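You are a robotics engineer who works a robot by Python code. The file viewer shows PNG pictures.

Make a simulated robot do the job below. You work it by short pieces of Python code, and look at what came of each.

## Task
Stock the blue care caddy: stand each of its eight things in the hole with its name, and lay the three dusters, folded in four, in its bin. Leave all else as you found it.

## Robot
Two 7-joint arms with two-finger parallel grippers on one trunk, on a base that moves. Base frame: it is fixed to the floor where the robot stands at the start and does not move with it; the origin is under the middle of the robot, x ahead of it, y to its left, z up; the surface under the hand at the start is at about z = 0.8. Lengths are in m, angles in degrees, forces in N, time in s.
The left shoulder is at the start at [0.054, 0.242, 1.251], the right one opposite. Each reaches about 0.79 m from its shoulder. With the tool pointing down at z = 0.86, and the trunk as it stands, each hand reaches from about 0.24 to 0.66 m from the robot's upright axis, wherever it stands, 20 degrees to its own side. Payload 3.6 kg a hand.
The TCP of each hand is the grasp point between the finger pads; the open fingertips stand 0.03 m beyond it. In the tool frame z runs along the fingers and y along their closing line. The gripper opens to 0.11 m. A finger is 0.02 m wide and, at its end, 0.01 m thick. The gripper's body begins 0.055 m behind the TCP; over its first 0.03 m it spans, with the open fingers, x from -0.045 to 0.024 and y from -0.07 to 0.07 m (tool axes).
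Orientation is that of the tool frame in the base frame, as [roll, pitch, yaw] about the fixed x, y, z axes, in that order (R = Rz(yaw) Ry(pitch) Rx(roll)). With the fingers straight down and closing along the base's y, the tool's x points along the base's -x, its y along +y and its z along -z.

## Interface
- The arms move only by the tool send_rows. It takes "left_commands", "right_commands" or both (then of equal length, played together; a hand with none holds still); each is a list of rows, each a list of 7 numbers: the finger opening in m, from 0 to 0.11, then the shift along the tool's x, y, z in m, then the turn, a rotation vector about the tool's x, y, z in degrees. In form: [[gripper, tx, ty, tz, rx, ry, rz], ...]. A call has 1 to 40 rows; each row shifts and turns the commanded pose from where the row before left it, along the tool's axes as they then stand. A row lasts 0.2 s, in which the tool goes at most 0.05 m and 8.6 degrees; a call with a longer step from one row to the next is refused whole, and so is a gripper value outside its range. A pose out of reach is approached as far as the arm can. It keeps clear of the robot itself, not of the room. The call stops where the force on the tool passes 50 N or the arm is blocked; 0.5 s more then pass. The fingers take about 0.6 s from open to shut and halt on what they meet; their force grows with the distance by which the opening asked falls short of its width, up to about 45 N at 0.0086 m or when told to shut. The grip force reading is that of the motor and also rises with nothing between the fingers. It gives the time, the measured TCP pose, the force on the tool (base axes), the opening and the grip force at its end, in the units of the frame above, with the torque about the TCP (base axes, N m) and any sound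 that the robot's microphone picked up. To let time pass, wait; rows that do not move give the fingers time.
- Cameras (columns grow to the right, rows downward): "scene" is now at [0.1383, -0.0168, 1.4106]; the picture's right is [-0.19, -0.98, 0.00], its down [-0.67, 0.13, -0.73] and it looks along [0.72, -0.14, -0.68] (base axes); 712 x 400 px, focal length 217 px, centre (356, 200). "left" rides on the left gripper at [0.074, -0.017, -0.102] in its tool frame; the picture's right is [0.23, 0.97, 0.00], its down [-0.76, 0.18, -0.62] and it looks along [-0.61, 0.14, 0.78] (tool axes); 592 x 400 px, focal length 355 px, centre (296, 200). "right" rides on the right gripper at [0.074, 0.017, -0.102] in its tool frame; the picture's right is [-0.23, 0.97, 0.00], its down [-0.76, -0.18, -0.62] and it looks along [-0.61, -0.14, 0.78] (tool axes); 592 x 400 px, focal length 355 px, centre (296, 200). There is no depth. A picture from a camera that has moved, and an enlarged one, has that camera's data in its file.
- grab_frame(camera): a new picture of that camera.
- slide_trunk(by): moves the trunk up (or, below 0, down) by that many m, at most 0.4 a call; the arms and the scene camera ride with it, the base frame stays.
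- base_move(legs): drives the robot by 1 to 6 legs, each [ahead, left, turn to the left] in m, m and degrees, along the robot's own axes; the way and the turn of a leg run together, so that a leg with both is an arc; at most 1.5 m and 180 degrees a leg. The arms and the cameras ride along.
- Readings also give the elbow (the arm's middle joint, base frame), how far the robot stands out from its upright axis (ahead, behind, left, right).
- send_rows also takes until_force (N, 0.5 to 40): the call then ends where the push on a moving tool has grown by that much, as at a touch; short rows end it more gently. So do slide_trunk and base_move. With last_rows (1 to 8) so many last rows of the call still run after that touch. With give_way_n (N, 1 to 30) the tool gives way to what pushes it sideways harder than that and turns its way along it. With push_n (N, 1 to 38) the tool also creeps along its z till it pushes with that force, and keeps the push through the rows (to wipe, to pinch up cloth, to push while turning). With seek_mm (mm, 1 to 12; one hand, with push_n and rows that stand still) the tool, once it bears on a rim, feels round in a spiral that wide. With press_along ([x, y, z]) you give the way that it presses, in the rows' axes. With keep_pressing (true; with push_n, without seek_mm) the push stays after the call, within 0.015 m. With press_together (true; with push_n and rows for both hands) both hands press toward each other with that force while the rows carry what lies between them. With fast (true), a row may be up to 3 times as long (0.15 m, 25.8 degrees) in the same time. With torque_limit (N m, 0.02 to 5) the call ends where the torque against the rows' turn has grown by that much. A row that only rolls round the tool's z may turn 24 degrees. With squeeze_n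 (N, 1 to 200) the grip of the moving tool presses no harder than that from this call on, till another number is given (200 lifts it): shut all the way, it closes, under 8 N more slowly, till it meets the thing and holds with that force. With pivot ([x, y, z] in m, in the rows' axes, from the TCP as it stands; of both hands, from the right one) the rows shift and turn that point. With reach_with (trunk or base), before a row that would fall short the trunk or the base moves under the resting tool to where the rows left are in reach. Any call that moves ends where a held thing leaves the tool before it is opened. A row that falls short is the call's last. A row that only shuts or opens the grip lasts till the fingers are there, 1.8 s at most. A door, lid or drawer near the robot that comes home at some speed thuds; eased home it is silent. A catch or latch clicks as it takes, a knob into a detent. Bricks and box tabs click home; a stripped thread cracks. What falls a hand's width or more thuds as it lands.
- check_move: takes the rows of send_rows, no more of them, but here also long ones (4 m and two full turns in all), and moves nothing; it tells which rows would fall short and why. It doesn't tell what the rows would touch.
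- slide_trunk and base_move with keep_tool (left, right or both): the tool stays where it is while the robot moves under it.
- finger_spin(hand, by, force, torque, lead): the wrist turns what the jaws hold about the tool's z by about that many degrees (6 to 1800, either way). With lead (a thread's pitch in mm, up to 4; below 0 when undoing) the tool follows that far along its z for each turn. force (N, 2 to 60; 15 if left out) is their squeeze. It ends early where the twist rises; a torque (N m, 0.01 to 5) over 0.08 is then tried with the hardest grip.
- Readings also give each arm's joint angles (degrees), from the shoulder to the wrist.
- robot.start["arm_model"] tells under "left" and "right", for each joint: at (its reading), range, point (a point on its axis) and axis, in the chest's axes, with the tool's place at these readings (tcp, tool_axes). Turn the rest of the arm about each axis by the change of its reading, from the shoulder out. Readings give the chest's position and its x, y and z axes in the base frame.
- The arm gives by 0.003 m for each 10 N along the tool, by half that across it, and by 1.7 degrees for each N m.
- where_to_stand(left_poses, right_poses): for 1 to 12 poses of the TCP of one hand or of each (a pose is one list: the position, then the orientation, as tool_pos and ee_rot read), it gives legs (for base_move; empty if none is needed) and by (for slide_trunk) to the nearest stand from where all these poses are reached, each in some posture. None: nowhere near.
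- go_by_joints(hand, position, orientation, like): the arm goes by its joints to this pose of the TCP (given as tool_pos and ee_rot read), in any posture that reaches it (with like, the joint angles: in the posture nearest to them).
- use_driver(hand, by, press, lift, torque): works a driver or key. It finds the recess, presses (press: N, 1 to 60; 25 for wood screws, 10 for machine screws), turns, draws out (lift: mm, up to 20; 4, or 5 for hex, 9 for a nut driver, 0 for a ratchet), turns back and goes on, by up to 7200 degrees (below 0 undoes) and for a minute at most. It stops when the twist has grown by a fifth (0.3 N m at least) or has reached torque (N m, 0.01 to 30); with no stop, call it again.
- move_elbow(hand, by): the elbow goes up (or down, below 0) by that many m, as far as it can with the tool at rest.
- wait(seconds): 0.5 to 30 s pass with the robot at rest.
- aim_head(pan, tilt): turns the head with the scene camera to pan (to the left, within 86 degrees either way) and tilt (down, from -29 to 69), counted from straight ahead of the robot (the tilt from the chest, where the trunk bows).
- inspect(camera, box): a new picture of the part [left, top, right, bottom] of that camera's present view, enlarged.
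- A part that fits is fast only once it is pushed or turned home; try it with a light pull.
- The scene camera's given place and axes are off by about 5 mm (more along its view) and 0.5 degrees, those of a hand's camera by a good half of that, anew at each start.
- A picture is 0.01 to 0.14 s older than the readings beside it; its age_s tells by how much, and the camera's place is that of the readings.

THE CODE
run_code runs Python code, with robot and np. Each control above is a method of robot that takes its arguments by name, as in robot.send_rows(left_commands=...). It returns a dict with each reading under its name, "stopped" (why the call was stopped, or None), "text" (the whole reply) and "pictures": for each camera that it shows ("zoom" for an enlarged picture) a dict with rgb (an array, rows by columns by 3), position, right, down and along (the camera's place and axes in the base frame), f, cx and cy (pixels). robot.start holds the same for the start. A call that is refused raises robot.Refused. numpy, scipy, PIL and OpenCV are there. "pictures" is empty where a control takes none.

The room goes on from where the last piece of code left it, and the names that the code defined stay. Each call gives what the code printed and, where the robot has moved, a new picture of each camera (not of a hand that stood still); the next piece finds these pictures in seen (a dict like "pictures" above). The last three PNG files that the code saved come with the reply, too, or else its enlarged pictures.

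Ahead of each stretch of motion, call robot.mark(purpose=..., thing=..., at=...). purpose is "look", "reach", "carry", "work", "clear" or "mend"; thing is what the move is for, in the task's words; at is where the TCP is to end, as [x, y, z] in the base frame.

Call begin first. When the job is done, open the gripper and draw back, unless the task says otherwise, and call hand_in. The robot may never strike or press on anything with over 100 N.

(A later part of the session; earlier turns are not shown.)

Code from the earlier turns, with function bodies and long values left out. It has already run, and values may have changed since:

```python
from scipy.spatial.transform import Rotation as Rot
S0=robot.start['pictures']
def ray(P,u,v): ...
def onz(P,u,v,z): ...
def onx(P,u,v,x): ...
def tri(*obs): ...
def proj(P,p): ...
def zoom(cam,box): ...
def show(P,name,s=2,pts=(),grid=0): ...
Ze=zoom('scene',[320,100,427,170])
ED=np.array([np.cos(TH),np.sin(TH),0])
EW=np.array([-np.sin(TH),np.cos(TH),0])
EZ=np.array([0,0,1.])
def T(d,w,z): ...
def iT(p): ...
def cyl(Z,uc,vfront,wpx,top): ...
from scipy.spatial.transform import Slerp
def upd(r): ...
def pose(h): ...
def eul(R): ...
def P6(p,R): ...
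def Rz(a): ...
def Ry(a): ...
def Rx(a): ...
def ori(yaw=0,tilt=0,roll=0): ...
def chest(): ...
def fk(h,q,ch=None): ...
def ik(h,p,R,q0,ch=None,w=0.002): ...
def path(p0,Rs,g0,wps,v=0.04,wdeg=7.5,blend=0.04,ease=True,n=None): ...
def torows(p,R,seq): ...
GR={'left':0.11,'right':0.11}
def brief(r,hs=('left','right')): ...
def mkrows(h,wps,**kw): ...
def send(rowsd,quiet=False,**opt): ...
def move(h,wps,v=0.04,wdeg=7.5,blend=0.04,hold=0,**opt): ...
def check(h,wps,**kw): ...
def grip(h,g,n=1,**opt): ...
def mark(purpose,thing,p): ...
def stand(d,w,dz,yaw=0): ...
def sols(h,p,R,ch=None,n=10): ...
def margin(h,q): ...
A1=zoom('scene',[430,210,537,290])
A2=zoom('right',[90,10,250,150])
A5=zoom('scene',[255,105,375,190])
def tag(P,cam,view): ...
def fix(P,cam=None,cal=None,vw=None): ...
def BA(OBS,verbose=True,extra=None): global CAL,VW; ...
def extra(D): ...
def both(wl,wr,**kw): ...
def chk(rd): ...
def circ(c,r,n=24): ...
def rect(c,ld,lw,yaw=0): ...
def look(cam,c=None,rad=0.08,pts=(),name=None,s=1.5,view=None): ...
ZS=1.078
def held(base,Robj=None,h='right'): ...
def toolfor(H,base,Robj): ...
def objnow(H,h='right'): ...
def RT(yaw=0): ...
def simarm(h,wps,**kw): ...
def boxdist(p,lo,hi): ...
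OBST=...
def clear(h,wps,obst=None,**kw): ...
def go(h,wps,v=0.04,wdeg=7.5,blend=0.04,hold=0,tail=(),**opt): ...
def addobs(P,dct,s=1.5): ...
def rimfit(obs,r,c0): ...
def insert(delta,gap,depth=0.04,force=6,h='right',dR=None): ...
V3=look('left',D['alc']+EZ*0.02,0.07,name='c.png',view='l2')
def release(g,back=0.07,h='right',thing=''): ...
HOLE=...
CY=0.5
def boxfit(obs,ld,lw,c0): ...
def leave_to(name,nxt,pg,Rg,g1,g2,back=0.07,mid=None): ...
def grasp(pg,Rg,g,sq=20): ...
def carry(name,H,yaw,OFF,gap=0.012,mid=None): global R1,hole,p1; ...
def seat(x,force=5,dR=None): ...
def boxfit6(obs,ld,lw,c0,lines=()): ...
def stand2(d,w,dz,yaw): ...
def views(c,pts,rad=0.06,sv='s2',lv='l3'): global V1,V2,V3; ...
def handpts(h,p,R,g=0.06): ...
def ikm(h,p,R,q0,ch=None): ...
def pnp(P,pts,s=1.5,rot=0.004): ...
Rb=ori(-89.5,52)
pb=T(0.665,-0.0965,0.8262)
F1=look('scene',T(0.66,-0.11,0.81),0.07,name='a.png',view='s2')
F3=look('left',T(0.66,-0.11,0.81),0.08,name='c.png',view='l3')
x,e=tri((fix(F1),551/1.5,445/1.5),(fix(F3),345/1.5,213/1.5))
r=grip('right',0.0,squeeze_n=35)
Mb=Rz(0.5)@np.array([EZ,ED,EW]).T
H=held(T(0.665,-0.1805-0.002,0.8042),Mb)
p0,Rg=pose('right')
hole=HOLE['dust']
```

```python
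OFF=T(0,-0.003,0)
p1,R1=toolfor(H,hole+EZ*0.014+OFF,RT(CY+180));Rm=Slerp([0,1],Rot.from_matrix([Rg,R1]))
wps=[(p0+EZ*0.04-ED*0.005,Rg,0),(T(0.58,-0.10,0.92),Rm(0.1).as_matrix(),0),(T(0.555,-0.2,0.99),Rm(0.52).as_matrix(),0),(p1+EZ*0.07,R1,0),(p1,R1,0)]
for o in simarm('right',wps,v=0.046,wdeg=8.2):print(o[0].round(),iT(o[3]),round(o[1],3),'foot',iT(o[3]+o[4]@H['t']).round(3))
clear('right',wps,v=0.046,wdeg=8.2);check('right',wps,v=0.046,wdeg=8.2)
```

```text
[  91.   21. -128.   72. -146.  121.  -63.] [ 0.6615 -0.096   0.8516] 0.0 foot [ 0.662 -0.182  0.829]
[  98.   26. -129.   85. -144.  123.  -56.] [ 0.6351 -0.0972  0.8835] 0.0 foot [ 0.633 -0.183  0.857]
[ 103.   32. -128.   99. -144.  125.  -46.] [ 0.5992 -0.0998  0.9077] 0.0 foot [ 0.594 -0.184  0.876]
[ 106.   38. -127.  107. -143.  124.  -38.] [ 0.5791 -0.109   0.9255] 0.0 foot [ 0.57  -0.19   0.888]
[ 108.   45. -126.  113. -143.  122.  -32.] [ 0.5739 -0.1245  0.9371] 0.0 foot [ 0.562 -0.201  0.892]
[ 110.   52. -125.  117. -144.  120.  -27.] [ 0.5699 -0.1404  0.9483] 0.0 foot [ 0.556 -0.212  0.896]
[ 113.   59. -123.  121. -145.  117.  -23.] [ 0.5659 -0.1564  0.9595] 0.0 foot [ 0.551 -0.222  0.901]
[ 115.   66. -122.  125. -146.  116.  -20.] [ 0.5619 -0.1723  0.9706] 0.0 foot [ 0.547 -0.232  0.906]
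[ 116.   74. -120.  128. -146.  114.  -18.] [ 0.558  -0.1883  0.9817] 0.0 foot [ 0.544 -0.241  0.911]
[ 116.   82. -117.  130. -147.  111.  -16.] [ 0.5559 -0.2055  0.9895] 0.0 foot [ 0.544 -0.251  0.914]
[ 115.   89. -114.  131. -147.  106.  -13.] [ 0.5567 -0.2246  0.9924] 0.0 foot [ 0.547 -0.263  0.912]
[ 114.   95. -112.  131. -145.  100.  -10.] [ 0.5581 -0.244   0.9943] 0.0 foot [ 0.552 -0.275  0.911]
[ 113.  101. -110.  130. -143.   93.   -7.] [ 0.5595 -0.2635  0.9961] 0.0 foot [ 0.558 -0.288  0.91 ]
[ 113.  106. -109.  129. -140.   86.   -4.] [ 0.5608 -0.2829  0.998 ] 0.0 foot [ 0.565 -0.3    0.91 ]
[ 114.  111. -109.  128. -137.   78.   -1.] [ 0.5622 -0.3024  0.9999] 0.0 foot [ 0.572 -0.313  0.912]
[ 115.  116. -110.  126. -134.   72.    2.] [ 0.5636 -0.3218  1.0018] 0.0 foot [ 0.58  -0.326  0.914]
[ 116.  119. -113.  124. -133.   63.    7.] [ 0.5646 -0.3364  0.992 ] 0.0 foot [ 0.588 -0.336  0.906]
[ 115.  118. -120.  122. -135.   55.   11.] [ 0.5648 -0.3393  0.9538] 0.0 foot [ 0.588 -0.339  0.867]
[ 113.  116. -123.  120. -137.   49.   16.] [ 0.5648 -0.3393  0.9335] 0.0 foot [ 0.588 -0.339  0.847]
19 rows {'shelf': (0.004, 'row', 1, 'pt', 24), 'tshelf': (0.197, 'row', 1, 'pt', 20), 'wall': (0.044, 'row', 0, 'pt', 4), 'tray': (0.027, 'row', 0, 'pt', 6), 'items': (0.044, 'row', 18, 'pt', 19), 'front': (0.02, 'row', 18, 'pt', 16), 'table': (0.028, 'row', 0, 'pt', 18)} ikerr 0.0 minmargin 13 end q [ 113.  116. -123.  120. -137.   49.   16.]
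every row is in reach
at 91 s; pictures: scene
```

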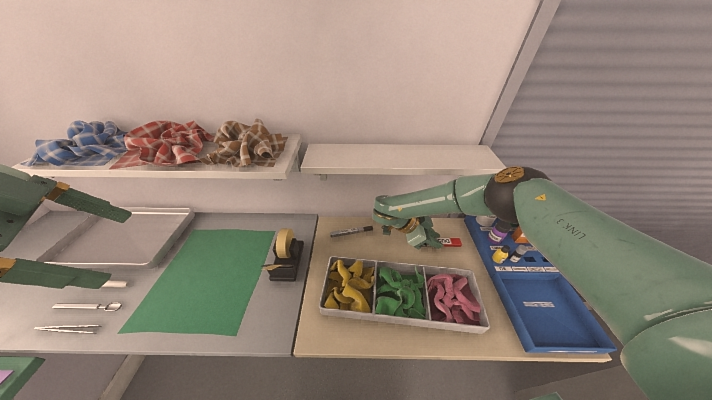

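```python
wps[0]=(p0+EZ*0.03-ED*0.015,Rg,0);wps[1]=(T(0.578,-0.10,0.91),Rm(0.1).as_matrix(),0)
clear('right',wps,v=0.046,wdeg=8.2)
mark('carry','dust brush',p1-EZ*0.043)
r=go('right',wps,v=0.046,wdeg=8.2)
b,Ro=objnow(H);b=b-OFF
views(hole+EZ*0.025,rect(b,0.012,0.0245,CY)+rect(hole,0.016,0.029,CY),0.06)
```

```text
19 rows {'shelf': (0.011, 'row', 0, 'pt', 24), 'tshelf': (0.2, 'row', 1, 'pt', 20), 'wall': (0.052, 'row', 0, 'pt', 4), 'tray': (0.02, 'row', 0, 'pt', 6), 'items': (0.044, 'row', 18, 'pt', 19), 'front': (0.02, 'row', 18, 'pt', 16), 'table': (0.025, 'row', 0, 'pt', 18)} ikerr 0.0 minmargin 13 end q [ 113.  116. -123.  120. -137.   49.   16.]
t 95.0 stopped None
right T [ 0.5648 -0.3399  0.9336] rot [179.6, -37.9, -6.1] F [0.1, -0.1, -0.5] w 0.0248 gf 31.1 q [113.8, 116.9, -122.9, 120.2, -136.1, 50.0, 14.5] el [ 0.175  -0.4078  1.1509]
["right joints allow a turn about the tool's z of: [200.0, -250.0]"]
at 95 s; pictures: scene, right, a.png, b.png, c.png
```

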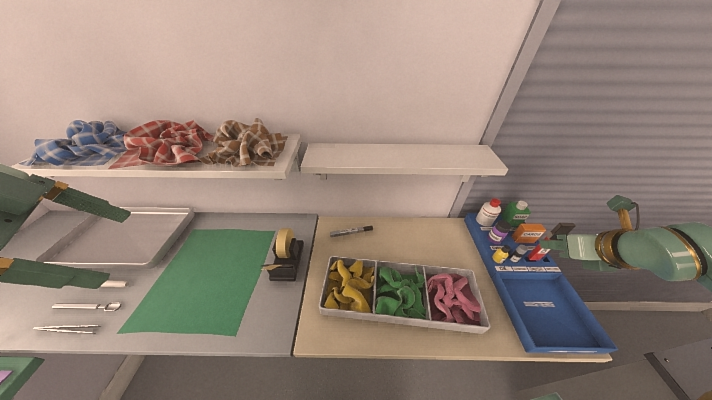

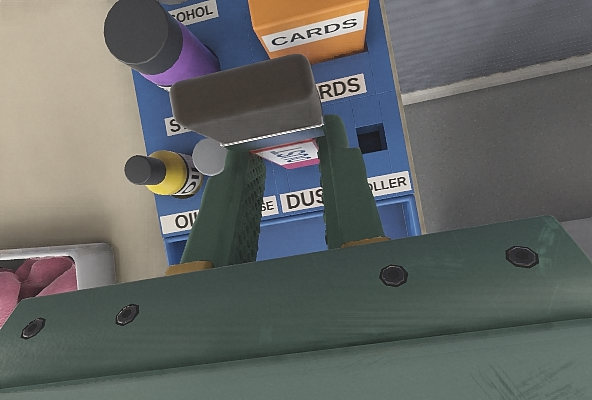

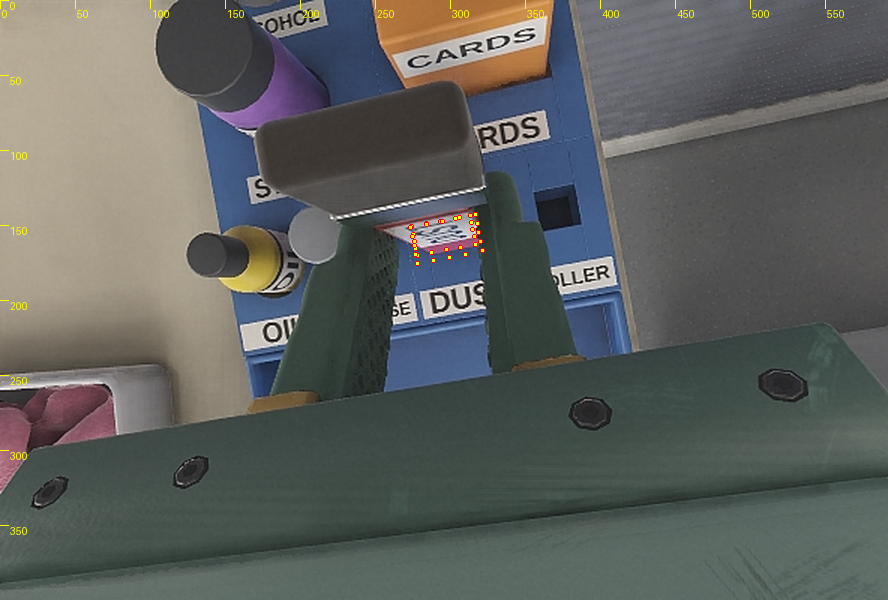

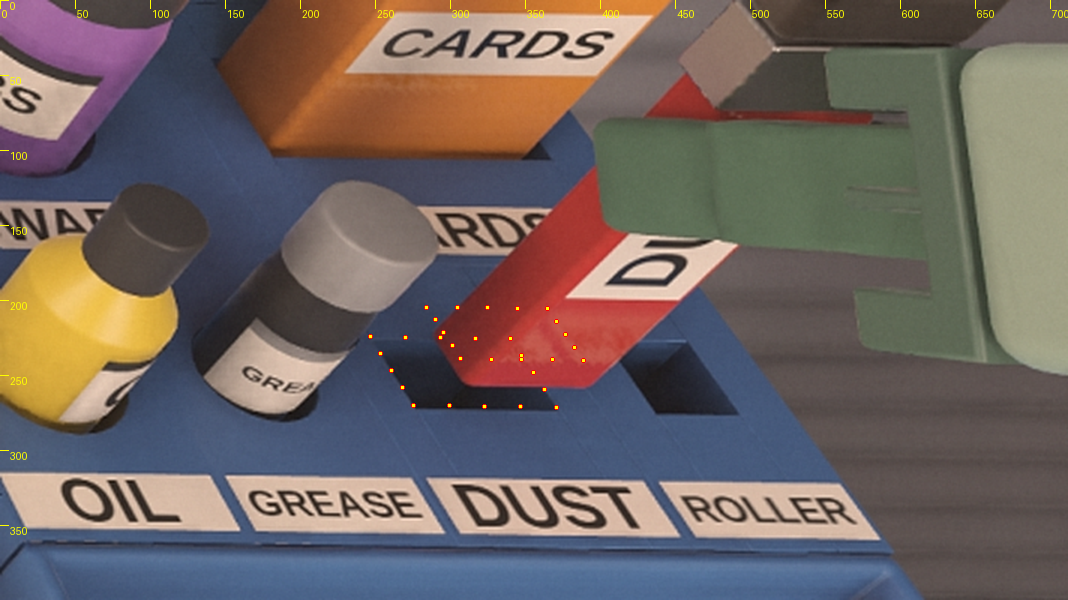

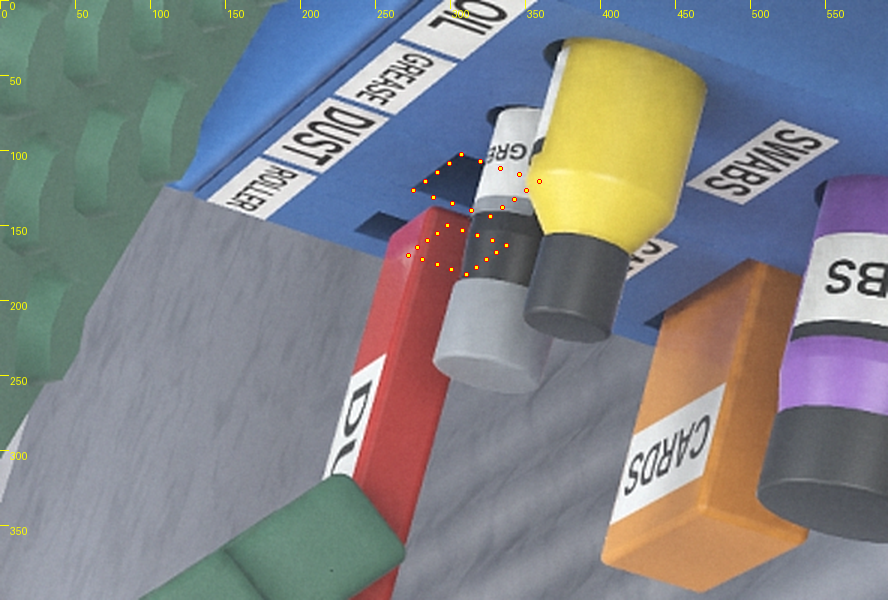

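```python
x,M=boxfit6([(V2,{'nl':(466,384),'nr':(593,386),'fl':(433,335)}),(V3,{'nl':(430,206),'nr':(390,236)})],0.012,0.0248,b,lines=[(V2,'nr',(738,241)),(V2,'fl',(593,166)),(V2,'fl',(683,73)),(V3,'nr',(322,478)),(V3,'fl',(418,500))])
print(iT(hole),iT(b))
```

```text
foot [ 0.5834 -0.337   0.8442] yaw,pitch,roll [ 0.21  0.69 -0.24] size [0.0117 0.0248] [ 0.4  0.5 -1.1  0.4  0.4 -0.6  0.4  0.2  0.   0.3  1.8 -0.1 -1.1 -1.4
  1.4 -0.4 -0.1 -0.1  0.1 -0.1]
[ 0.5877 -0.3356  0.833 ] [ 0.5877 -0.3363  0.8471]
at 95 s; pictures: none, as the robot has not moved
```

```python
sank=seat(x,force=4)
F=fix(Ze);print('shelf back right',iT(onz(F,778/1.5,324/1.5,ZS)),'back left',iT(onz(fix(A5),180,207,ZS)))
print('post',tri((fix(A1),77,69),(fix(A2),506,365)))
P=fix(S0['left']);pl=np.array(robot.start['left_tool_pos']);Rl=Rot.from_euler('xyz',robot.start['left_ee_rot'],degrees=True).as_matrix()
for cam,uv in(('left',(20,219)),('right',(552,216)),('right',(22,298))):
    P=fix(S0[cam]);pl=np.array(robot.start[cam+'_tool_pos']);Rl=Rot.from_euler('xyz',robot.start[cam+'_ee_rot'],degrees=True).as_matrix()
    o,d=ray(P,*uv);o=Rl.T@(o-pl);d=Rl.T@d;print(cam,o+d*(0.024-o[0])/d[0])
```

```text
t 97.6 stopped stopped in row 8 (right hand): the force on the tool changed by as much as was asked; the commanded pose now lies on the row's line, as far along as the tool got
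right T [ 0.5688 -0.3382  0.8932] rot [179.5, -37.9, -6.4] F [0.5, -0.1, 0.8] w 0.0248 gf 31.0 q [116.4, 113.8, -133.0, 116.4, -141.9, 42.9, 23.0] el [ 0.1911 -0.4088  1.147 ]
["right joints allow a turn about the tool's z of: [200.0, -250.0]", "stopped in row 8 (right hand): the force on the tool changed by as much as was asked; the commanded pose now lies on the row's line, as far along as the tool got"]
sank below rim 0.0292
shelf back right [ 0.7658 -0.195   1.078 ] back left [0.7633 0.266  1.078 ]
post (array([ 0.7834, -0.3089,  0.7315]), [0.0138, 0.0138])
left [ 0.024      -0.05823574 -0.05870104]
right [ 0.024       0.0603681  -0.05396987]
right [ 0.024      -0.05680192 -0.05324192]
at 98 s; pictures: scene, right
```

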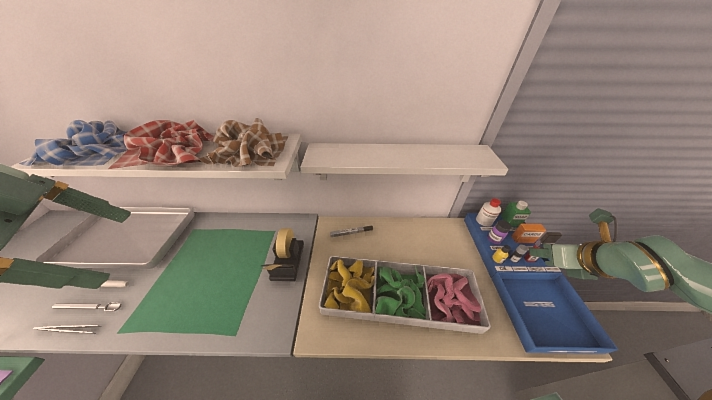

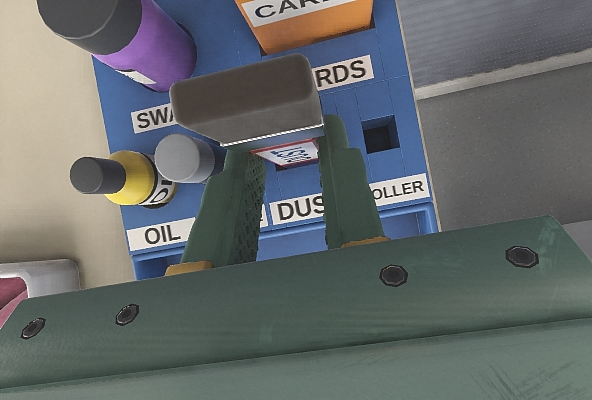

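```python
OBST['wall']=(np.array([0.765,-0.24,0.7]),np.array([0.9,1.0,2.0]))
OBST['front']=(np.array([0.573,-0.352,0.79]),np.array([0.602,-0.236,0.886]))
OBST['brush']=(np.array([0.58,-0.352,0.79]),np.array([0.595,-0.32,0.945]))
def handpts(h,p,R,g=0.06):
    sy=0.017 if h=='right' else -0.017
    L=[([x,y,z],0.0) for x in(-0.045,0.024) for y in(-0.06,0,0.06) for z in(-0.055,-0.085)]+[([0,0,z],0.042) for z in(-0.11,-0.14,-0.17)]+[([0.083,sy*1.1,-0.113],0.022)]+[([x,y,0.03],0.0) for x in(-0.01,0.01) for y in(-0.025,0.025)]
    return [(p+R@np.array(a),r) for a,r in L]
p,R=pose('right')
Rr=ori(-90,-54);pr_=T(0.694,0.2245-0.085,0.8258)
GR['right']=0.034
w1=[(p-ED*0.05+EZ*0.02,R,0.034),(T(0.52,-0.15,0.925),ori(-160,-40),0.046),(T(0.60,0.09,0.89),ori(-100,-54),0.046),(T(0.65,0.125,0.865),Rr,0.046)]
w2=[(pr_+EZ*0.024-EW*0.006,Rr,0.046),(pr_,Rr,0.046)]
for o in simarm('right',w1+w2,v=0.046,wdeg=8.2):print(o[0].round(),iT(o[3]),round(o[1],3),iT(o[2][3]).round(2),iT(o[2][5]).round(2))
clear('right',w1+w2,v=0.046,wdeg=8.2);check('right',w1+w2,v=0.046,wdeg=8.2);GR['right']=0
```

```text
[ 111.  118. -128.  121. -142.   43.   22.] [ 0.5456 -0.3382  0.9025] 0.0 [ 0.17 -0.41  1.15] [ 0.43 -0.34  1.05]
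[ 107.  122. -124.  127. -143.   44.   21.] [ 0.5198 -0.3208  0.9139] 0.0 [ 0.14 -0.4   1.16] [ 0.4  -0.32  1.06]
[ 107.  120. -127.  133. -149.   46.   25.] [ 0.5192 -0.2766  0.9171] 0.0 [ 0.15 -0.4   1.16] [ 0.4  -0.29  1.07]
[ 109.  116. -130.  137. -155.   48.   30.] [ 0.5195 -0.2314  0.9199] 0.0 [ 0.17 -0.41  1.16] [ 0.4  -0.26  1.07]
[ 110.  110. -134.  141. -162.   51.   37.] [ 0.5198 -0.1861  0.9227] 0.0 [ 0.21 -0.41  1.16] [ 0.4  -0.22  1.07]
[ 124.  106. -147.  143. -164.   54.   35.] [ 0.5235 -0.1454  0.9231] 0.002 [ 0.24 -0.41  1.15] [ 0.41 -0.19  1.07]
[ 121.   96. -147.  140. -164.   45.   42.] [ 0.5326 -0.1121  0.9195] 0.004 [ 0.28 -0.41  1.17] [ 0.43 -0.18  1.06]
[  12.   86.  -39.  137. -164.   41.   41.] [ 0.5432 -0.0805  0.9149] 0.0 [ 0.31 -0.4   1.16] [ 0.44 -0.16  1.05]
[  22.   79.  -46.  133. -154.   39.   26.] [ 0.5537 -0.049   0.9103] 0.0 [ 0.32 -0.39  1.13] [ 0.46 -0.15  1.04]
[  32.   74.  -54.  129. -144.   37.   12.] [ 0.5642 -0.0174  0.9057] 0.0 [ 0.34 -0.37  1.11] [ 0.48 -0.13  1.03]
[  42.   69.  -62.  123. -132.   34.   -2.] [0.5747 0.0141 0.9011] 0.0 [ 0.37 -0.36  1.09] [ 0.51 -0.11  1.02]
[  50.   63.  -69.  117. -118.   32.  -17.] [0.5852 0.0457 0.8965] 0.0 [ 0.39 -0.34  1.08] [ 0.53 -0.09  1.01]
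[  54.   57.  -73.  109. -103.   33.  -37.] [0.5966 0.0769 0.8914] 0.0 [ 0.42 -0.31  1.07] [ 0.56 -0.07  1.  ]
[ 57.  49. -73.  97. -90.  39. -58.] [0.6206 0.1043 0.8797] 0.0 [ 0.44 -0.28  1.06] [ 0.6  -0.05  0.99]
[ 60.  40. -72.  80. -81.  49. -78.] [0.6564 0.125  0.8631] 0.0 [ 0.46 -0.23  1.05] [ 0.66 -0.03  0.97]
[ 62.  32. -72.  65. -77.  54. -89.] [0.6928 0.1346 0.8447] 0.0 [ 0.48 -0.19  1.04] [ 0.69 -0.02  0.96]
[ 61.  29. -73.  60. -75.  54. -93.] [0.694  0.1395 0.8258] 0.0 [ 0.48 -0.18  1.04] [ 0.69 -0.01  0.94]
17 rows {'shelf': (0.03, 'row', 13, 'pt', 15), 'tshelf': (0.195, 'row', 15, 'pt', 15), 'wall': (0.011, 'row', 16, 'pt', 4), 'tray': (0.021, 'row', 12, 'pt', 16), 'items': (0.063, 'row', 0, 'pt', 19), 'front': (0.001, 'row', 0, 'pt', 18), 'table': (0.003, 'row', 16, 'pt', 16), 'brush': (0.011, 'row', 0, 'pt', 18)} ikerr 0.0041 minmargin 0 end q [ 61.  29. -73.  60. -75.  54. -93.]
right hand would fall short: row 7, 9 (row 7: joint 3, 4, 5 at its end (1 is at the shoulder); short by 0.013 m and 3.0 degrees; another posture of the arm reaches the last pose; with reach_with the robot looks for a place from which the rows are in reach)
at 98 s; pictures: scene
```

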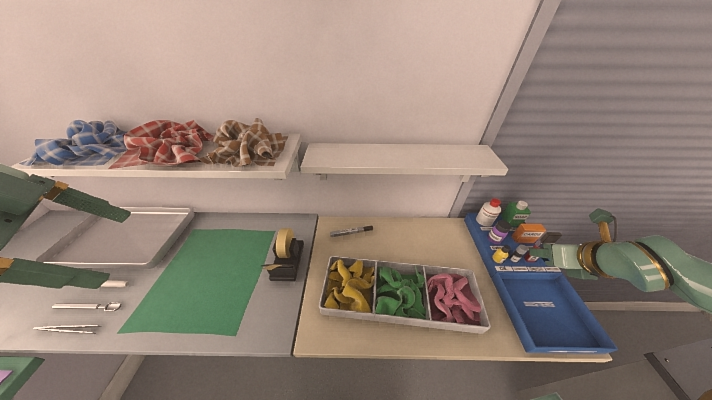

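```python
GR['right']=0.034
cands=[]
for d1,z1,y1,t1 in [(0.55,0.94,-140,-30),(0.55,0.94,-120,-30),(0.57,0.94,-150,-35),(0.56,0.94,-170,-25),(0.56,0.96,-135,-40),(0.55,0.95,-110,-40)]:
    w1=[(p-ED*0.05+EZ*0.03,R,0.034),(T(d1,-0.17,z1),ori(y1,t1),0.046),(T(0.60,0.07,0.895),ori(-100,-50),0.046),(T(0.65,0.125,0.865),Rr,0.046)]
    print((d1,z1,y1,t1));clear('right',w1+w2,v=0.046,wdeg=8.2);check('right',w1+w2,v=0.046,wdeg=8.2);cands.append(w1)
GR['right']=0
```

```text
(0.55, 0.94, -140, -30)
16 rows {'shelf': (0.024, 'row', 13, 'pt', 24), 'tshelf': (0.195, 'row', 14, 'pt', 15), 'wall': (0.011, 'row', 15, 'pt', 4), 'tray': (0.023, 'row', 11, 'pt', 16), 'items': (0.061, 'row', 0, 'pt', 19), 'front': (0.002, 'row', 0, 'pt', 18), 'table': (0.003, 'row', 15, 'pt', 16), 'brush': (0.01, 'row', 0, 'pt', 18)} ikerr 0.0 minmargin 13 end q [ 68.  31. -88.  60. -57.  47. -97.]
every row is in reach
(0.55, 0.94, -120, -30)
19 rows {'shelf': (0.023, 'row', 16, 'pt', 24), 'tshelf': (0.195, 'row', 17, 'pt', 15), 'wall': (0.011, 'row', 18, 'pt', 4), 'tray': (0.023, 'row', 14, 'pt', 16), 'items': (0.061, 'row', 0, 'pt', 19), 'front': (0.002, 'row', 0, 'pt', 18), 'table': (0.003, 'row', 18, 'pt', 16), 'brush': (0.009, 'row', 0, 'pt', 18)} ikerr 0.0 minmargin 17 end q [ 68.  31. -88.  60. -56.  47. -98.]
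every row is in reach
(0.57, 0.94, -150, -35)
16 rows {'shelf': (0.023, 'row', 13, 'pt', 24), 'tshelf': (0.195, 'row', 14, 'pt', 15), 'wall': (0.011, 'row', 15, 'pt', 4), 'tray': (0.023, 'row', 11, 'pt', 16), 'items': (0.05, 'row', 4, 'pt', 19), 'front': (0.002, 'row', 0, 'pt', 18), 'table': (0.003, 'row', 15, 'pt', 16), 'brush': (0.009, 'row', 0, 'pt', 18)} ikerr 0.0 minmargin 13 end q [ 68.  31. -89.  60. -56.  47. -98.]
every row is in reach
(0.56, 0.94, -170, -25)
19 rows {'shelf': (0.023, 'row', 16, 'pt', 24), 'tshelf': (0.195, 'row', 17, 'pt', 15), 'wall': (0.011, 'row', 18, 'pt', 4), 'tray': (0.022, 'row', 14, 'pt', 16), 'items': (0.059, 'row', 4, 'pt', 19), 'front': (0.002, 'row', 0, 'pt', 18), 'table': (0.003, 'row', 18, 'pt', 16), 'brush': (0.009, 'row', 0, 'pt', 18)} ikerr 0.0 minmargin 9 end q [ 68.  31. -89.  60. -56.  47. -98.]
every row is in reach
(0.56, 0.96, -135, -40)
17 rows {'shelf': (0.023, 'row', 14, 'pt', 24), 'tshelf': (0.195, 'row', 15, 'pt', 15), 'wall': (0.011, 'row', 16, 'pt', 4), 'tray': (0.024, 'row', 12, 'pt', 16), 'items': (0.056, 'row', 5, 'pt', 19), 'front': (0.002, 'row', 0, 'pt', 18), 'table': (0.003, 'row', 16, 'pt', 16), 'brush': (0.009, 'row', 0, 'pt', 18)} ikerr 0.0 minmargin 14 end q [ 68.  31. -89.  60. -56.  47. -98.]
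every row is in reach
(0.55, 0.95, -110, -40)
20 rows {'shelf': (0.022, 'row', 17, 'pt', 24), 'tshelf': (0.195, 'row', 18, 'pt', 15), 'wall': (0.011, 'row', 19, 'pt', 4), 'tray': (0.023, 'row', 15, 'pt', 16), 'items': (0.059, 'row', 10, 'pt', 4), 'front': (0.002, 'row', 0, 'pt', 18), 'table': (0.003, 'row', 19, 'pt', 16), 'brush': (0.009, 'row', 0, 'pt', 18)} ikerr 0.0 minmargin 18 end q [ 70.  31. -91.  60. -53.  46. -99.]
every row is in reach
at 98 s; pictures: scene
```

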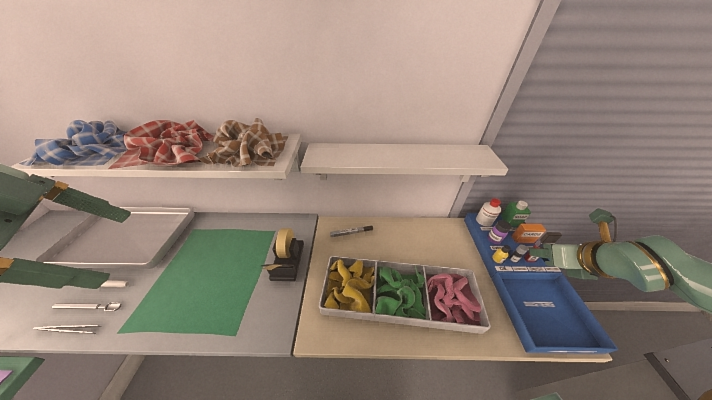

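```python
w1=cands[0]
mark('clear','dust brush',w1[0][0]);grip('right',0.034,quiet=True);mark('reach','roller',pr_)
r=go('right',w1,v=0.046,wdeg=8.2)
pts=rect(T(0.6899,0.181,0.811),0.0135,0.0895,12.5)
B1=look('right',None,pts=pts,name='a.png');F1=look('scene',T(0.68,0.11,0.83),0.1,pts=pts+[pose('right')[0]],name='b.png',view='s2')
```

```text
t 102.6 stopped None
right T [0.649  0.1243 0.8658] rot [-180.0, -54.2, 83.2] F [0.1, 0.5, -0.1] w 0.0465 gf 0.1 q [72.6, 42.2, -93.1, 83.2, -60.1, 37.2, -82.5] el [ 0.4815 -0.2371  1.092 ]
["right joints allow a turn about the tool's z of: [310.0, -90.0]"]
at 103 s; pictures: scene, right, a.png, b.png
```

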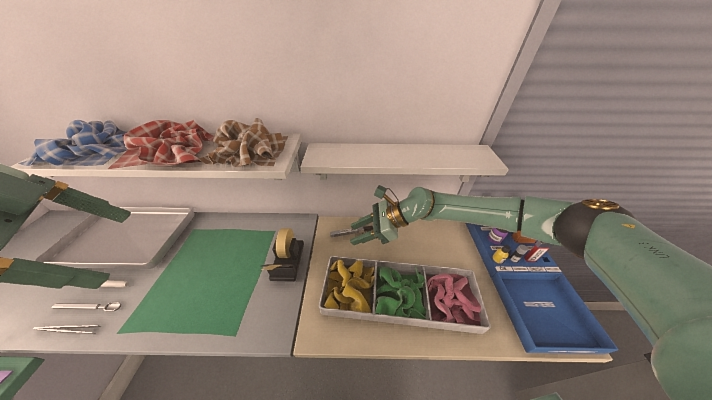

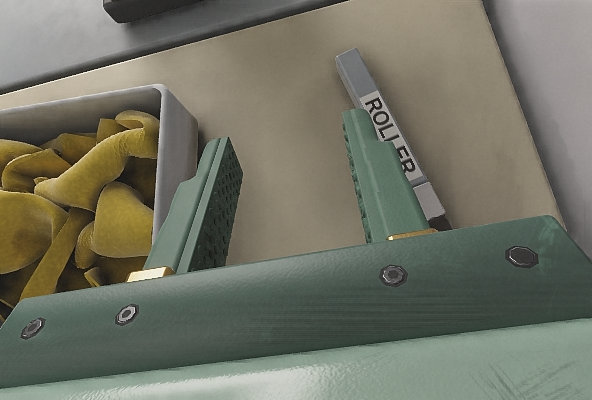

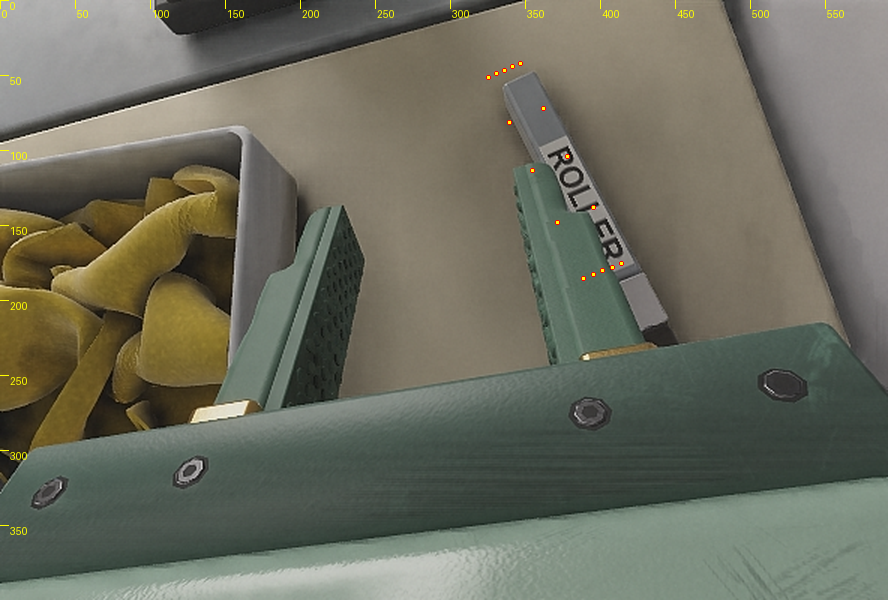

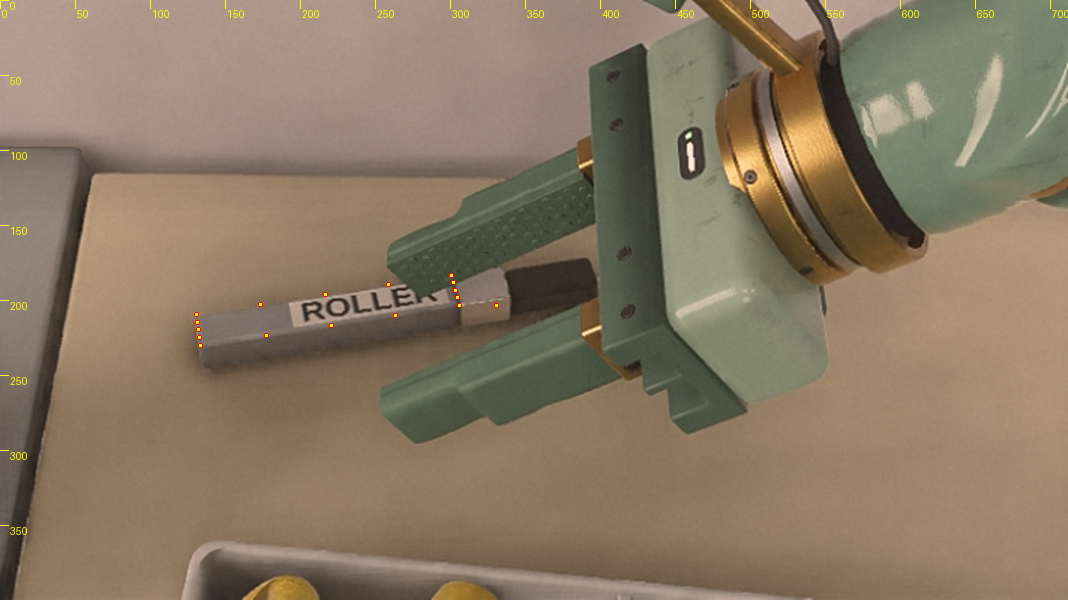

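```python
pr_=T(0.698,0.1375,0.826)
r=go('right',[(pr_+EZ*0.027-EW*0.006,Rr,0.046),(pr_,Rr,0.044)],v=0.024,blend=0.015,tail=[[0.0]*7],squeeze_n=35);GR['right']=0
B1=look('right',None,name='a.png');F1=look('scene',T(0.69,0.15,0.81),0.07,name='b.png',view='s2')
```

```text
t 105.7 stopped None
right T [0.6978 0.1378 0.8257] rot [179.9, -54.0, 83.2] F [0.4, -0.1, 0.0] w 0.0125 gf 32.7 q [68.2, 30.4, -87.7, 59.4, -57.2, 48.0, -98.1] el [ 0.4912 -0.1774  1.0609]
["right joints allow a turn about the tool's z of: [310.0, -70.0]"]
at 106 s; pictures: scene, right, a.png, b.png
```

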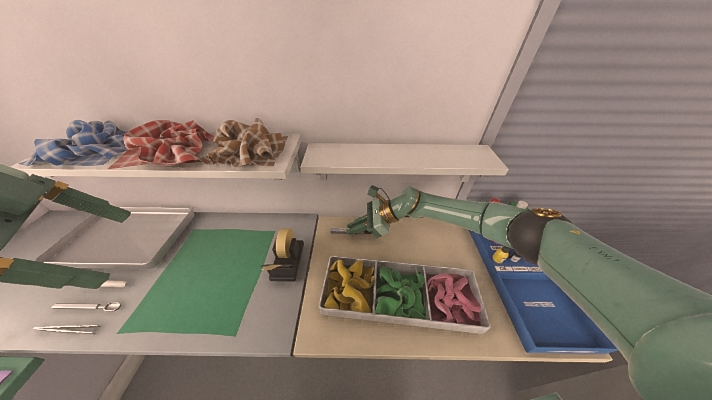

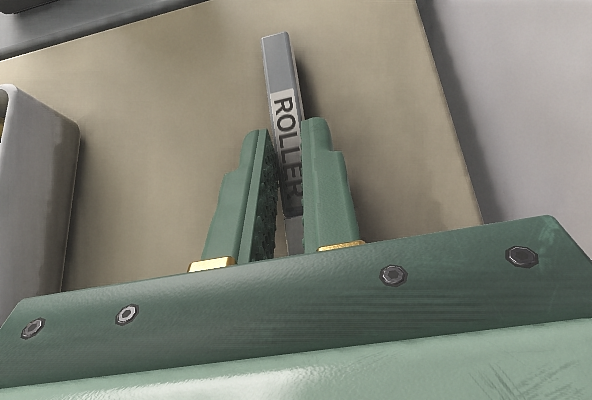

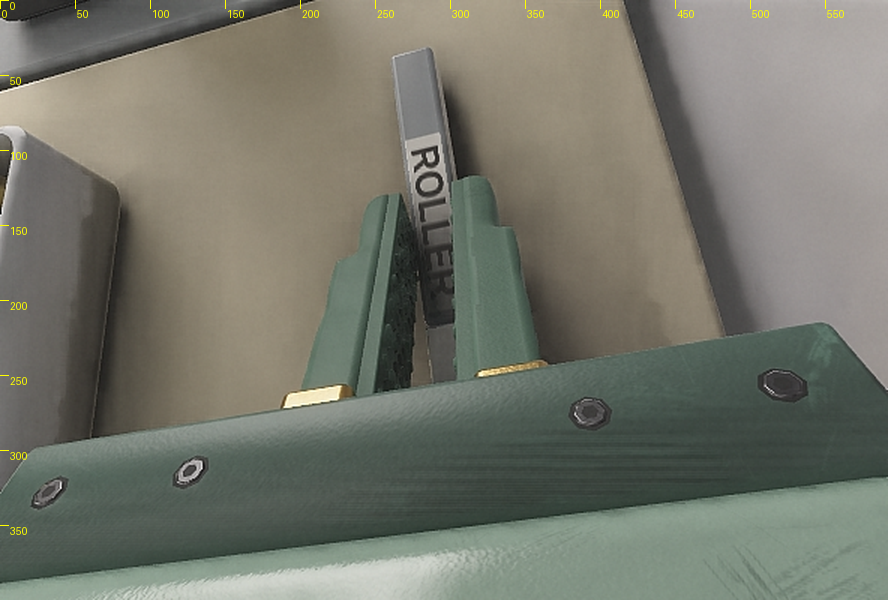

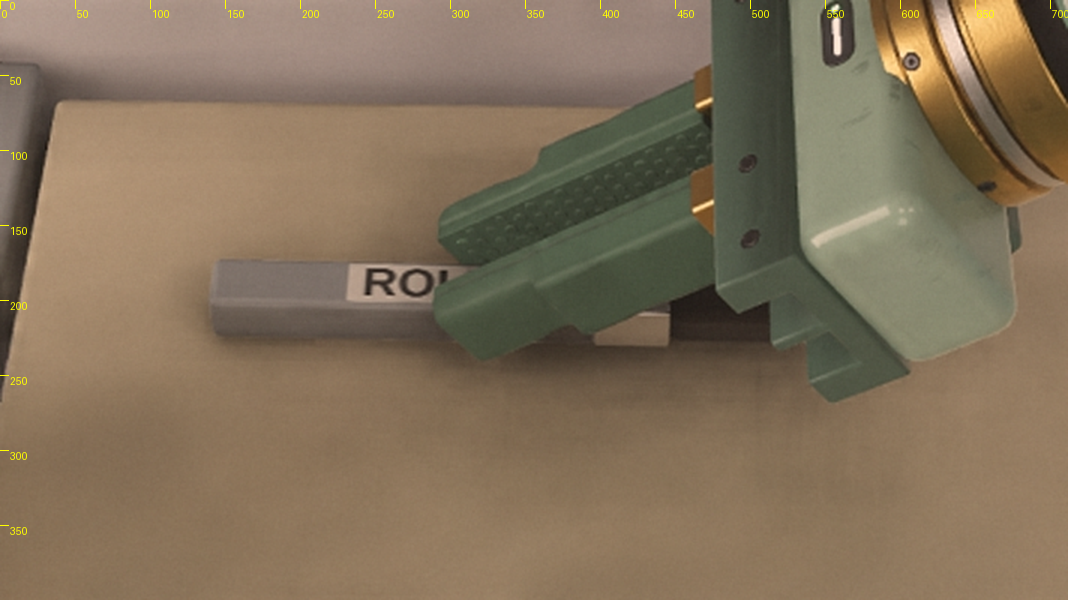

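```python
f1=fix(F1);print(iT(onz(f1,214/1.5,282/1.5,0.811)))
Mr=np.array([EZ,-ED,-EW]).T;p0,Rg=pose('right')
H=held(T(iT(p0)[0],0.2235,0.8052),Mr);hole=HOLE['roller'];OFF=T(0,-0.003,0)
p1,R1=toolfor(H,hole+EZ*0.014+OFF,RT(CY+180));print(iT(p1),eul(R1))
Rm=Slerp([0,1],Rot.from_matrix([Rg,R1]))
opts=[]
for a,b_ in [(0.15,0.6),(0.3,0.75)]:
    wps=[(p0+EZ*0.035-ED*0.02,Rg,0),(T(0.60,0.07,0.905),Rm(a).as_matrix(),0),(T(0.54,-0.17,0.965),Rm(b_).as_matrix(),0),(p1+EZ*0.035-ED*0.045,R1,0),(p1+EZ*0.015,R1,0),(p1,R1,0)]
    for o in simarm('right',wps,v=0.046,wdeg=8.2):print(o[0].round(),iT(o[3]),round(o[1],3),'foot',iT(o[3]+o[4]@H['t']).round(3))
    clear('right',wps,v=0.046,wdeg=8.2);check('right',wps,v=0.046,wdeg=8.2);opts.append(wps)
```

```text
[0.6944 0.2255 0.811 ]
[ 0.5673 -0.3814  0.9327] [-179.85278693451139, 35.99974638947995, 173.64530789897952]
[ 71.  34. -90.  68. -57.  44. -92.] [0.6858 0.1376 0.8466] 0.0 foot [0.686 0.223 0.826]
[ 76.  41. -96.  82. -61.  39. -84.] [0.6586 0.121  0.8716] 0.0 foot [0.656 0.206 0.847]
[  83.   48. -103.   94.  -68.   37.  -79.] [0.6282 0.0945 0.889 ] 0.0 foot [0.621 0.177 0.858]
[  89.   54. -108.  103.  -76.   38.  -75.] [0.6035 0.0658 0.904 ] 0.0 foot [0.593 0.145 0.867]
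[  93.   60. -111.  109.  -83.   42.  -77.] [0.5907 0.0327 0.9143] 0.0 foot [0.578 0.108 0.87 ]
[  97.   65. -112.  113.  -89.   47.  -81.] [ 0.582 -0.002  0.923] 0.0 foot [0.567 0.068 0.872]
[ 100.   71. -113.  117.  -95.   53.  -87.] [ 0.5733 -0.0367  0.9317] 0.0 foot [0.557 0.028 0.874]
[ 103.   77. -113.  121. -102.   59.  -94.] [ 0.5646 -0.0714  0.9404] 0.0 foot [ 0.548 -0.013  0.877]
[ 104.   83. -113.  124. -108.   65. -102.] [ 0.556  -0.1061  0.949 ] 0.0 foot [ 0.54  -0.054  0.88 ]
[ 105.   89. -111.  127. -113.   71. -111.] [ 0.5473 -0.1408  0.9577] 0.0 foot [ 0.534 -0.095  0.884]
[ 105.   96. -108.  129. -118.   74. -121.] [ 0.5404 -0.1754  0.9638] 0.0 foot [ 0.53  -0.137  0.885]
[ 103.  102. -106.  130. -121.   75. -131.] [ 0.5367 -0.2099  0.9655] 0.0 foot [ 0.529 -0.178  0.884]
[ 101.  107. -105.  130. -124.   73. -140.] [ 0.5338 -0.2443  0.966 ] 0.0 foot [ 0.531 -0.22   0.881]
[  99.  112. -103.  129. -125.   68. -149.] [ 0.5309 -0.2787  0.9664] 0.0 foot [ 0.533 -0.261  0.88 ]
[  94.  116. -101.  127. -124.   60. -157.] [ 0.528  -0.3131  0.9668] 0.0 foot [ 0.536 -0.302  0.88 ]
[  87.  120.  -99.  124. -120.   49. -164.] [ 0.5251 -0.3475  0.9673] 0.0 foot [ 0.539 -0.342  0.88 ]
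[  77.  121.  -96.  121. -116.   35. -167.] [ 0.5286 -0.3768  0.965 ] 0.0 foot [ 0.549 -0.377  0.879]
[  72.  113.  -93.  114. -116.   32. -163.] [ 0.5627 -0.3814  0.9495] 0.0 foot [ 0.583 -0.381  0.864]
[  69.  111.  -93.  112. -118.   28. -159.] [ 0.5673 -0.3814  0.9327] 0.0 foot [ 0.588 -0.381  0.847]
19 rows {'shelf': (-0.0, 'row', 2, 'pt', 20), 'tshelf': (0.19, 'row', 1, 'pt', 15), 'wall': (0.019, 'row', 0, 'pt', 5), 'tray': (0.027, 'row', 3, 'pt', 16), 'items': (0.042, 'row', 18, 'pt', 17), 'front': (0.017, 'row', 18, 'pt', 19), 'table': (0.023, 'row', 0, 'pt', 16), 'brush': (0.004, 'row', 17, 'pt', 17)} ikerr 0.0 minmargin 5 end q [  69.  111.  -93.  112. -118.   28. -159.]
every row is in reach
[ 71.  34. -90.  68. -57.  44. -92.] [0.6854 0.1377 0.8473] 0.0 foot [0.685 0.223 0.827]
[ 76.  39. -96.  78. -61.  40. -86.] [0.6661 0.1275 0.8674] 0.0 foot [0.663 0.212 0.842]
[  82.   43. -102.   86.  -67.   39.  -82.] [0.6485 0.1122 0.8774] 0.0 foot [0.641 0.194 0.845]
[  88.   46. -108.   94.  -75.   38.  -78.] [0.6309 0.0969 0.8874] 0.0 foot [0.619 0.175 0.848]
[  93.   48. -112.  101.  -84.   39.  -74.] [0.6134 0.0816 0.8974] 0.0 foot [0.599 0.155 0.85 ]
[  98.   52. -115.  108.  -93.   43.  -72.] [0.5988 0.0589 0.9071] 0.0 foot [0.583 0.127 0.853]
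[ 102.   57. -117.  113. -101.   48.  -75.] [0.5888 0.0252 0.9162] 0.0 foot [0.572 0.087 0.856]
[ 105.   63. -118.  119. -108.   53.  -80.] [ 0.5798 -0.0109  0.9252] 0.0 foot [0.564 0.044 0.858]
[ 107.   69. -119.  123. -114.   60.  -87.] [ 0.5707 -0.0471  0.9343] 0.0 foot [0.556 0.001 0.862]
[ 108.   76. -118.  128. -121.   66.  -96.] [ 0.5617 -0.0832  0.9433] 0.0 foot [ 0.55  -0.042  0.866]
[ 109.   84. -116.  132. -127.   71. -106.] [ 0.5527 -0.1193  0.9523] 0.0 foot [ 0.544 -0.086  0.871]
[ 108.   92. -113.  135. -132.   75. -118.] [ 0.544  -0.156   0.9608] 0.0 foot [ 0.54  -0.13   0.877]
[ 105.  101. -110.  136. -135.   75. -130.] [ 0.5378 -0.1974  0.9652] 0.0 foot [ 0.538 -0.177  0.879]
[ 102.  109. -108.  134. -134.   70. -141.] [ 0.5339 -0.2428  0.9659] 0.0 foot [ 0.539 -0.228  0.879]
[  98.  115. -105.  131. -131.   63. -152.] [ 0.5301 -0.2883  0.9665] 0.0 foot [ 0.54  -0.279  0.879]
[  91.  119. -101.  127. -125.   52. -161.] [ 0.5263 -0.3339  0.9671] 0.0 foot [ 0.541 -0.329  0.88 ]
[  79.  121.  -97.  121. -117.   37. -167.] [ 0.5276 -0.3742  0.9655] 0.0 foot [ 0.548 -0.374  0.88 ]
[  74.  114.  -94.  114. -116.   32. -164.] [ 0.5621 -0.3814  0.9499] 0.0 foot [ 0.583 -0.381  0.864]
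[  71.  111.  -94.  112. -118.   29. -159.] [ 0.5673 -0.3814  0.9327] 0.0 foot [ 0.588 -0.381  0.847]
19 rows {'shelf': (-0.011, 'row', 3, 'pt', 20), 'tshelf': (0.182, 'row', 2, 'pt', 15), 'wall': (0.019, 'row', 0, 'pt', 5), 'tray': (0.026, 'row', 4, 'pt', 16), 'items': (0.042, 'row', 18, 'pt', 17), 'front': (0.017, 'row', 18, 'pt', 19), 'table': (0.024, 'row', 0, 'pt', 16), 'brush': (0.004, 'row', 17, 'pt', 17)} ikerr 0.0 minmargin 5 end q [  71.  111.  -94.  112. -118.   29. -159.]
every row is in reach
at 106 s; pictures: scene
```

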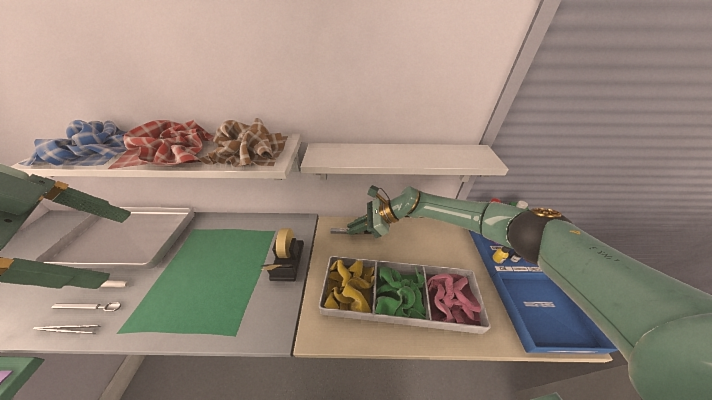

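```python
wps=[(p0+EZ*0.03-ED*0.025,Rg,0),(T(0.585,0.11,0.895),Rm(0.02).as_matrix(),0),(T(0.54,-0.12,0.98),Rm(0.5).as_matrix(),0),(p1+EZ*0.035-ED*0.045,R1,0),(p1+EZ*0.015,R1,0),(p1,R1,0)]
out=simarm('right',wps,v=0.046,wdeg=8.2);print([tuple(iT(o[3]+o[4]@H['t']).round(3).tolist()) for o in out])
clear('right',wps,v=0.046,wdeg=8.2);check('right',wps,v=0.046,wdeg=8.2)
```

```text
[(0.682, 0.223, 0.824), (0.645, 0.215, 0.847), (0.605, 0.201, 0.864), (0.579, 0.177, 0.874), (0.567, 0.143, 0.88), (0.557, 0.107, 0.884), (0.549, 0.07, 0.889), (0.541, 0.032, 0.894), (0.534, -0.006, 0.899), (0.528, -0.045, 0.905), (0.525, -0.086, 0.906), (0.525, -0.128, 0.9), (0.526, -0.17, 0.895), (0.528, -0.213, 0.89), (0.531, -0.255, 0.887), (0.534, -0.297, 0.884), (0.538, -0.339, 0.882), (0.548, -0.376, 0.88), (0.583, -0.381, 0.864), (0.588, -0.381, 0.847)]
20 rows {'shelf': (0.023, 'row', 1, 'pt', 24), 'tshelf': (0.189, 'row', 1, 'pt', 15), 'wall': (0.023, 'row', 0, 'pt', 5), 'tray': (0.016, 'row', 2, 'pt', 16), 'items': (0.042, 'row', 19, 'pt', 17), 'front': (0.017, 'row', 19, 'pt', 19), 'table': (0.021, 'row', 0, 'pt', 16), 'brush': (0.004, 'row', 18, 'pt', 17)} ikerr 0.0 minmargin 5 end q [  70.  111.  -94.  112. -118.   28. -159.]
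every row is in reach
at 106 s; pictures: scene
```

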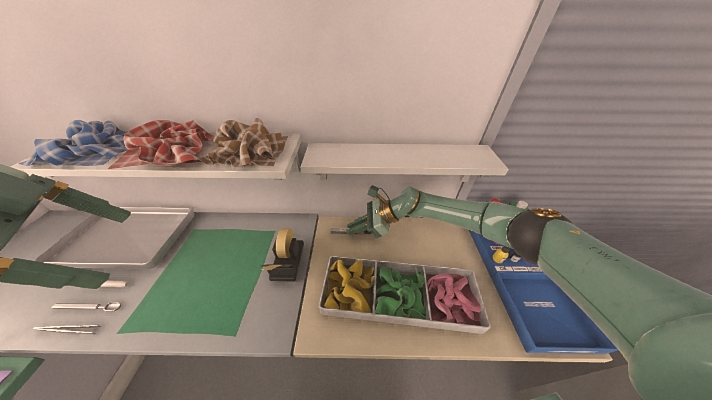

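```python
mark('carry','roller',p1-EZ*0.043)
r=go('right',wps,v=0.046,wdeg=8.2)
b,Ro=objnow(H);b=b-OFF
views(hole+EZ*0.025,rect(b,0.013,0.013,CY)+rect(hole,0.017,0.017,CY),0.06)
```

```text
t 110.3 stopped None
right T [ 0.566  -0.3811  0.9338] rot [-179.7, 35.9, 173.8] F [0.1, 0.0, -0.4] w 0.0125 gf 32.2 q [77.6, 111.9, -98.8, 112.7, -119.0, 32.0, -162.5] el [ 0.2008 -0.4125  1.2258]
["right joints allow a turn about the tool's z of: [360.0, -80.0]"]
at 110 s; pictures: scene, right, a.png, b.png, c.png
```

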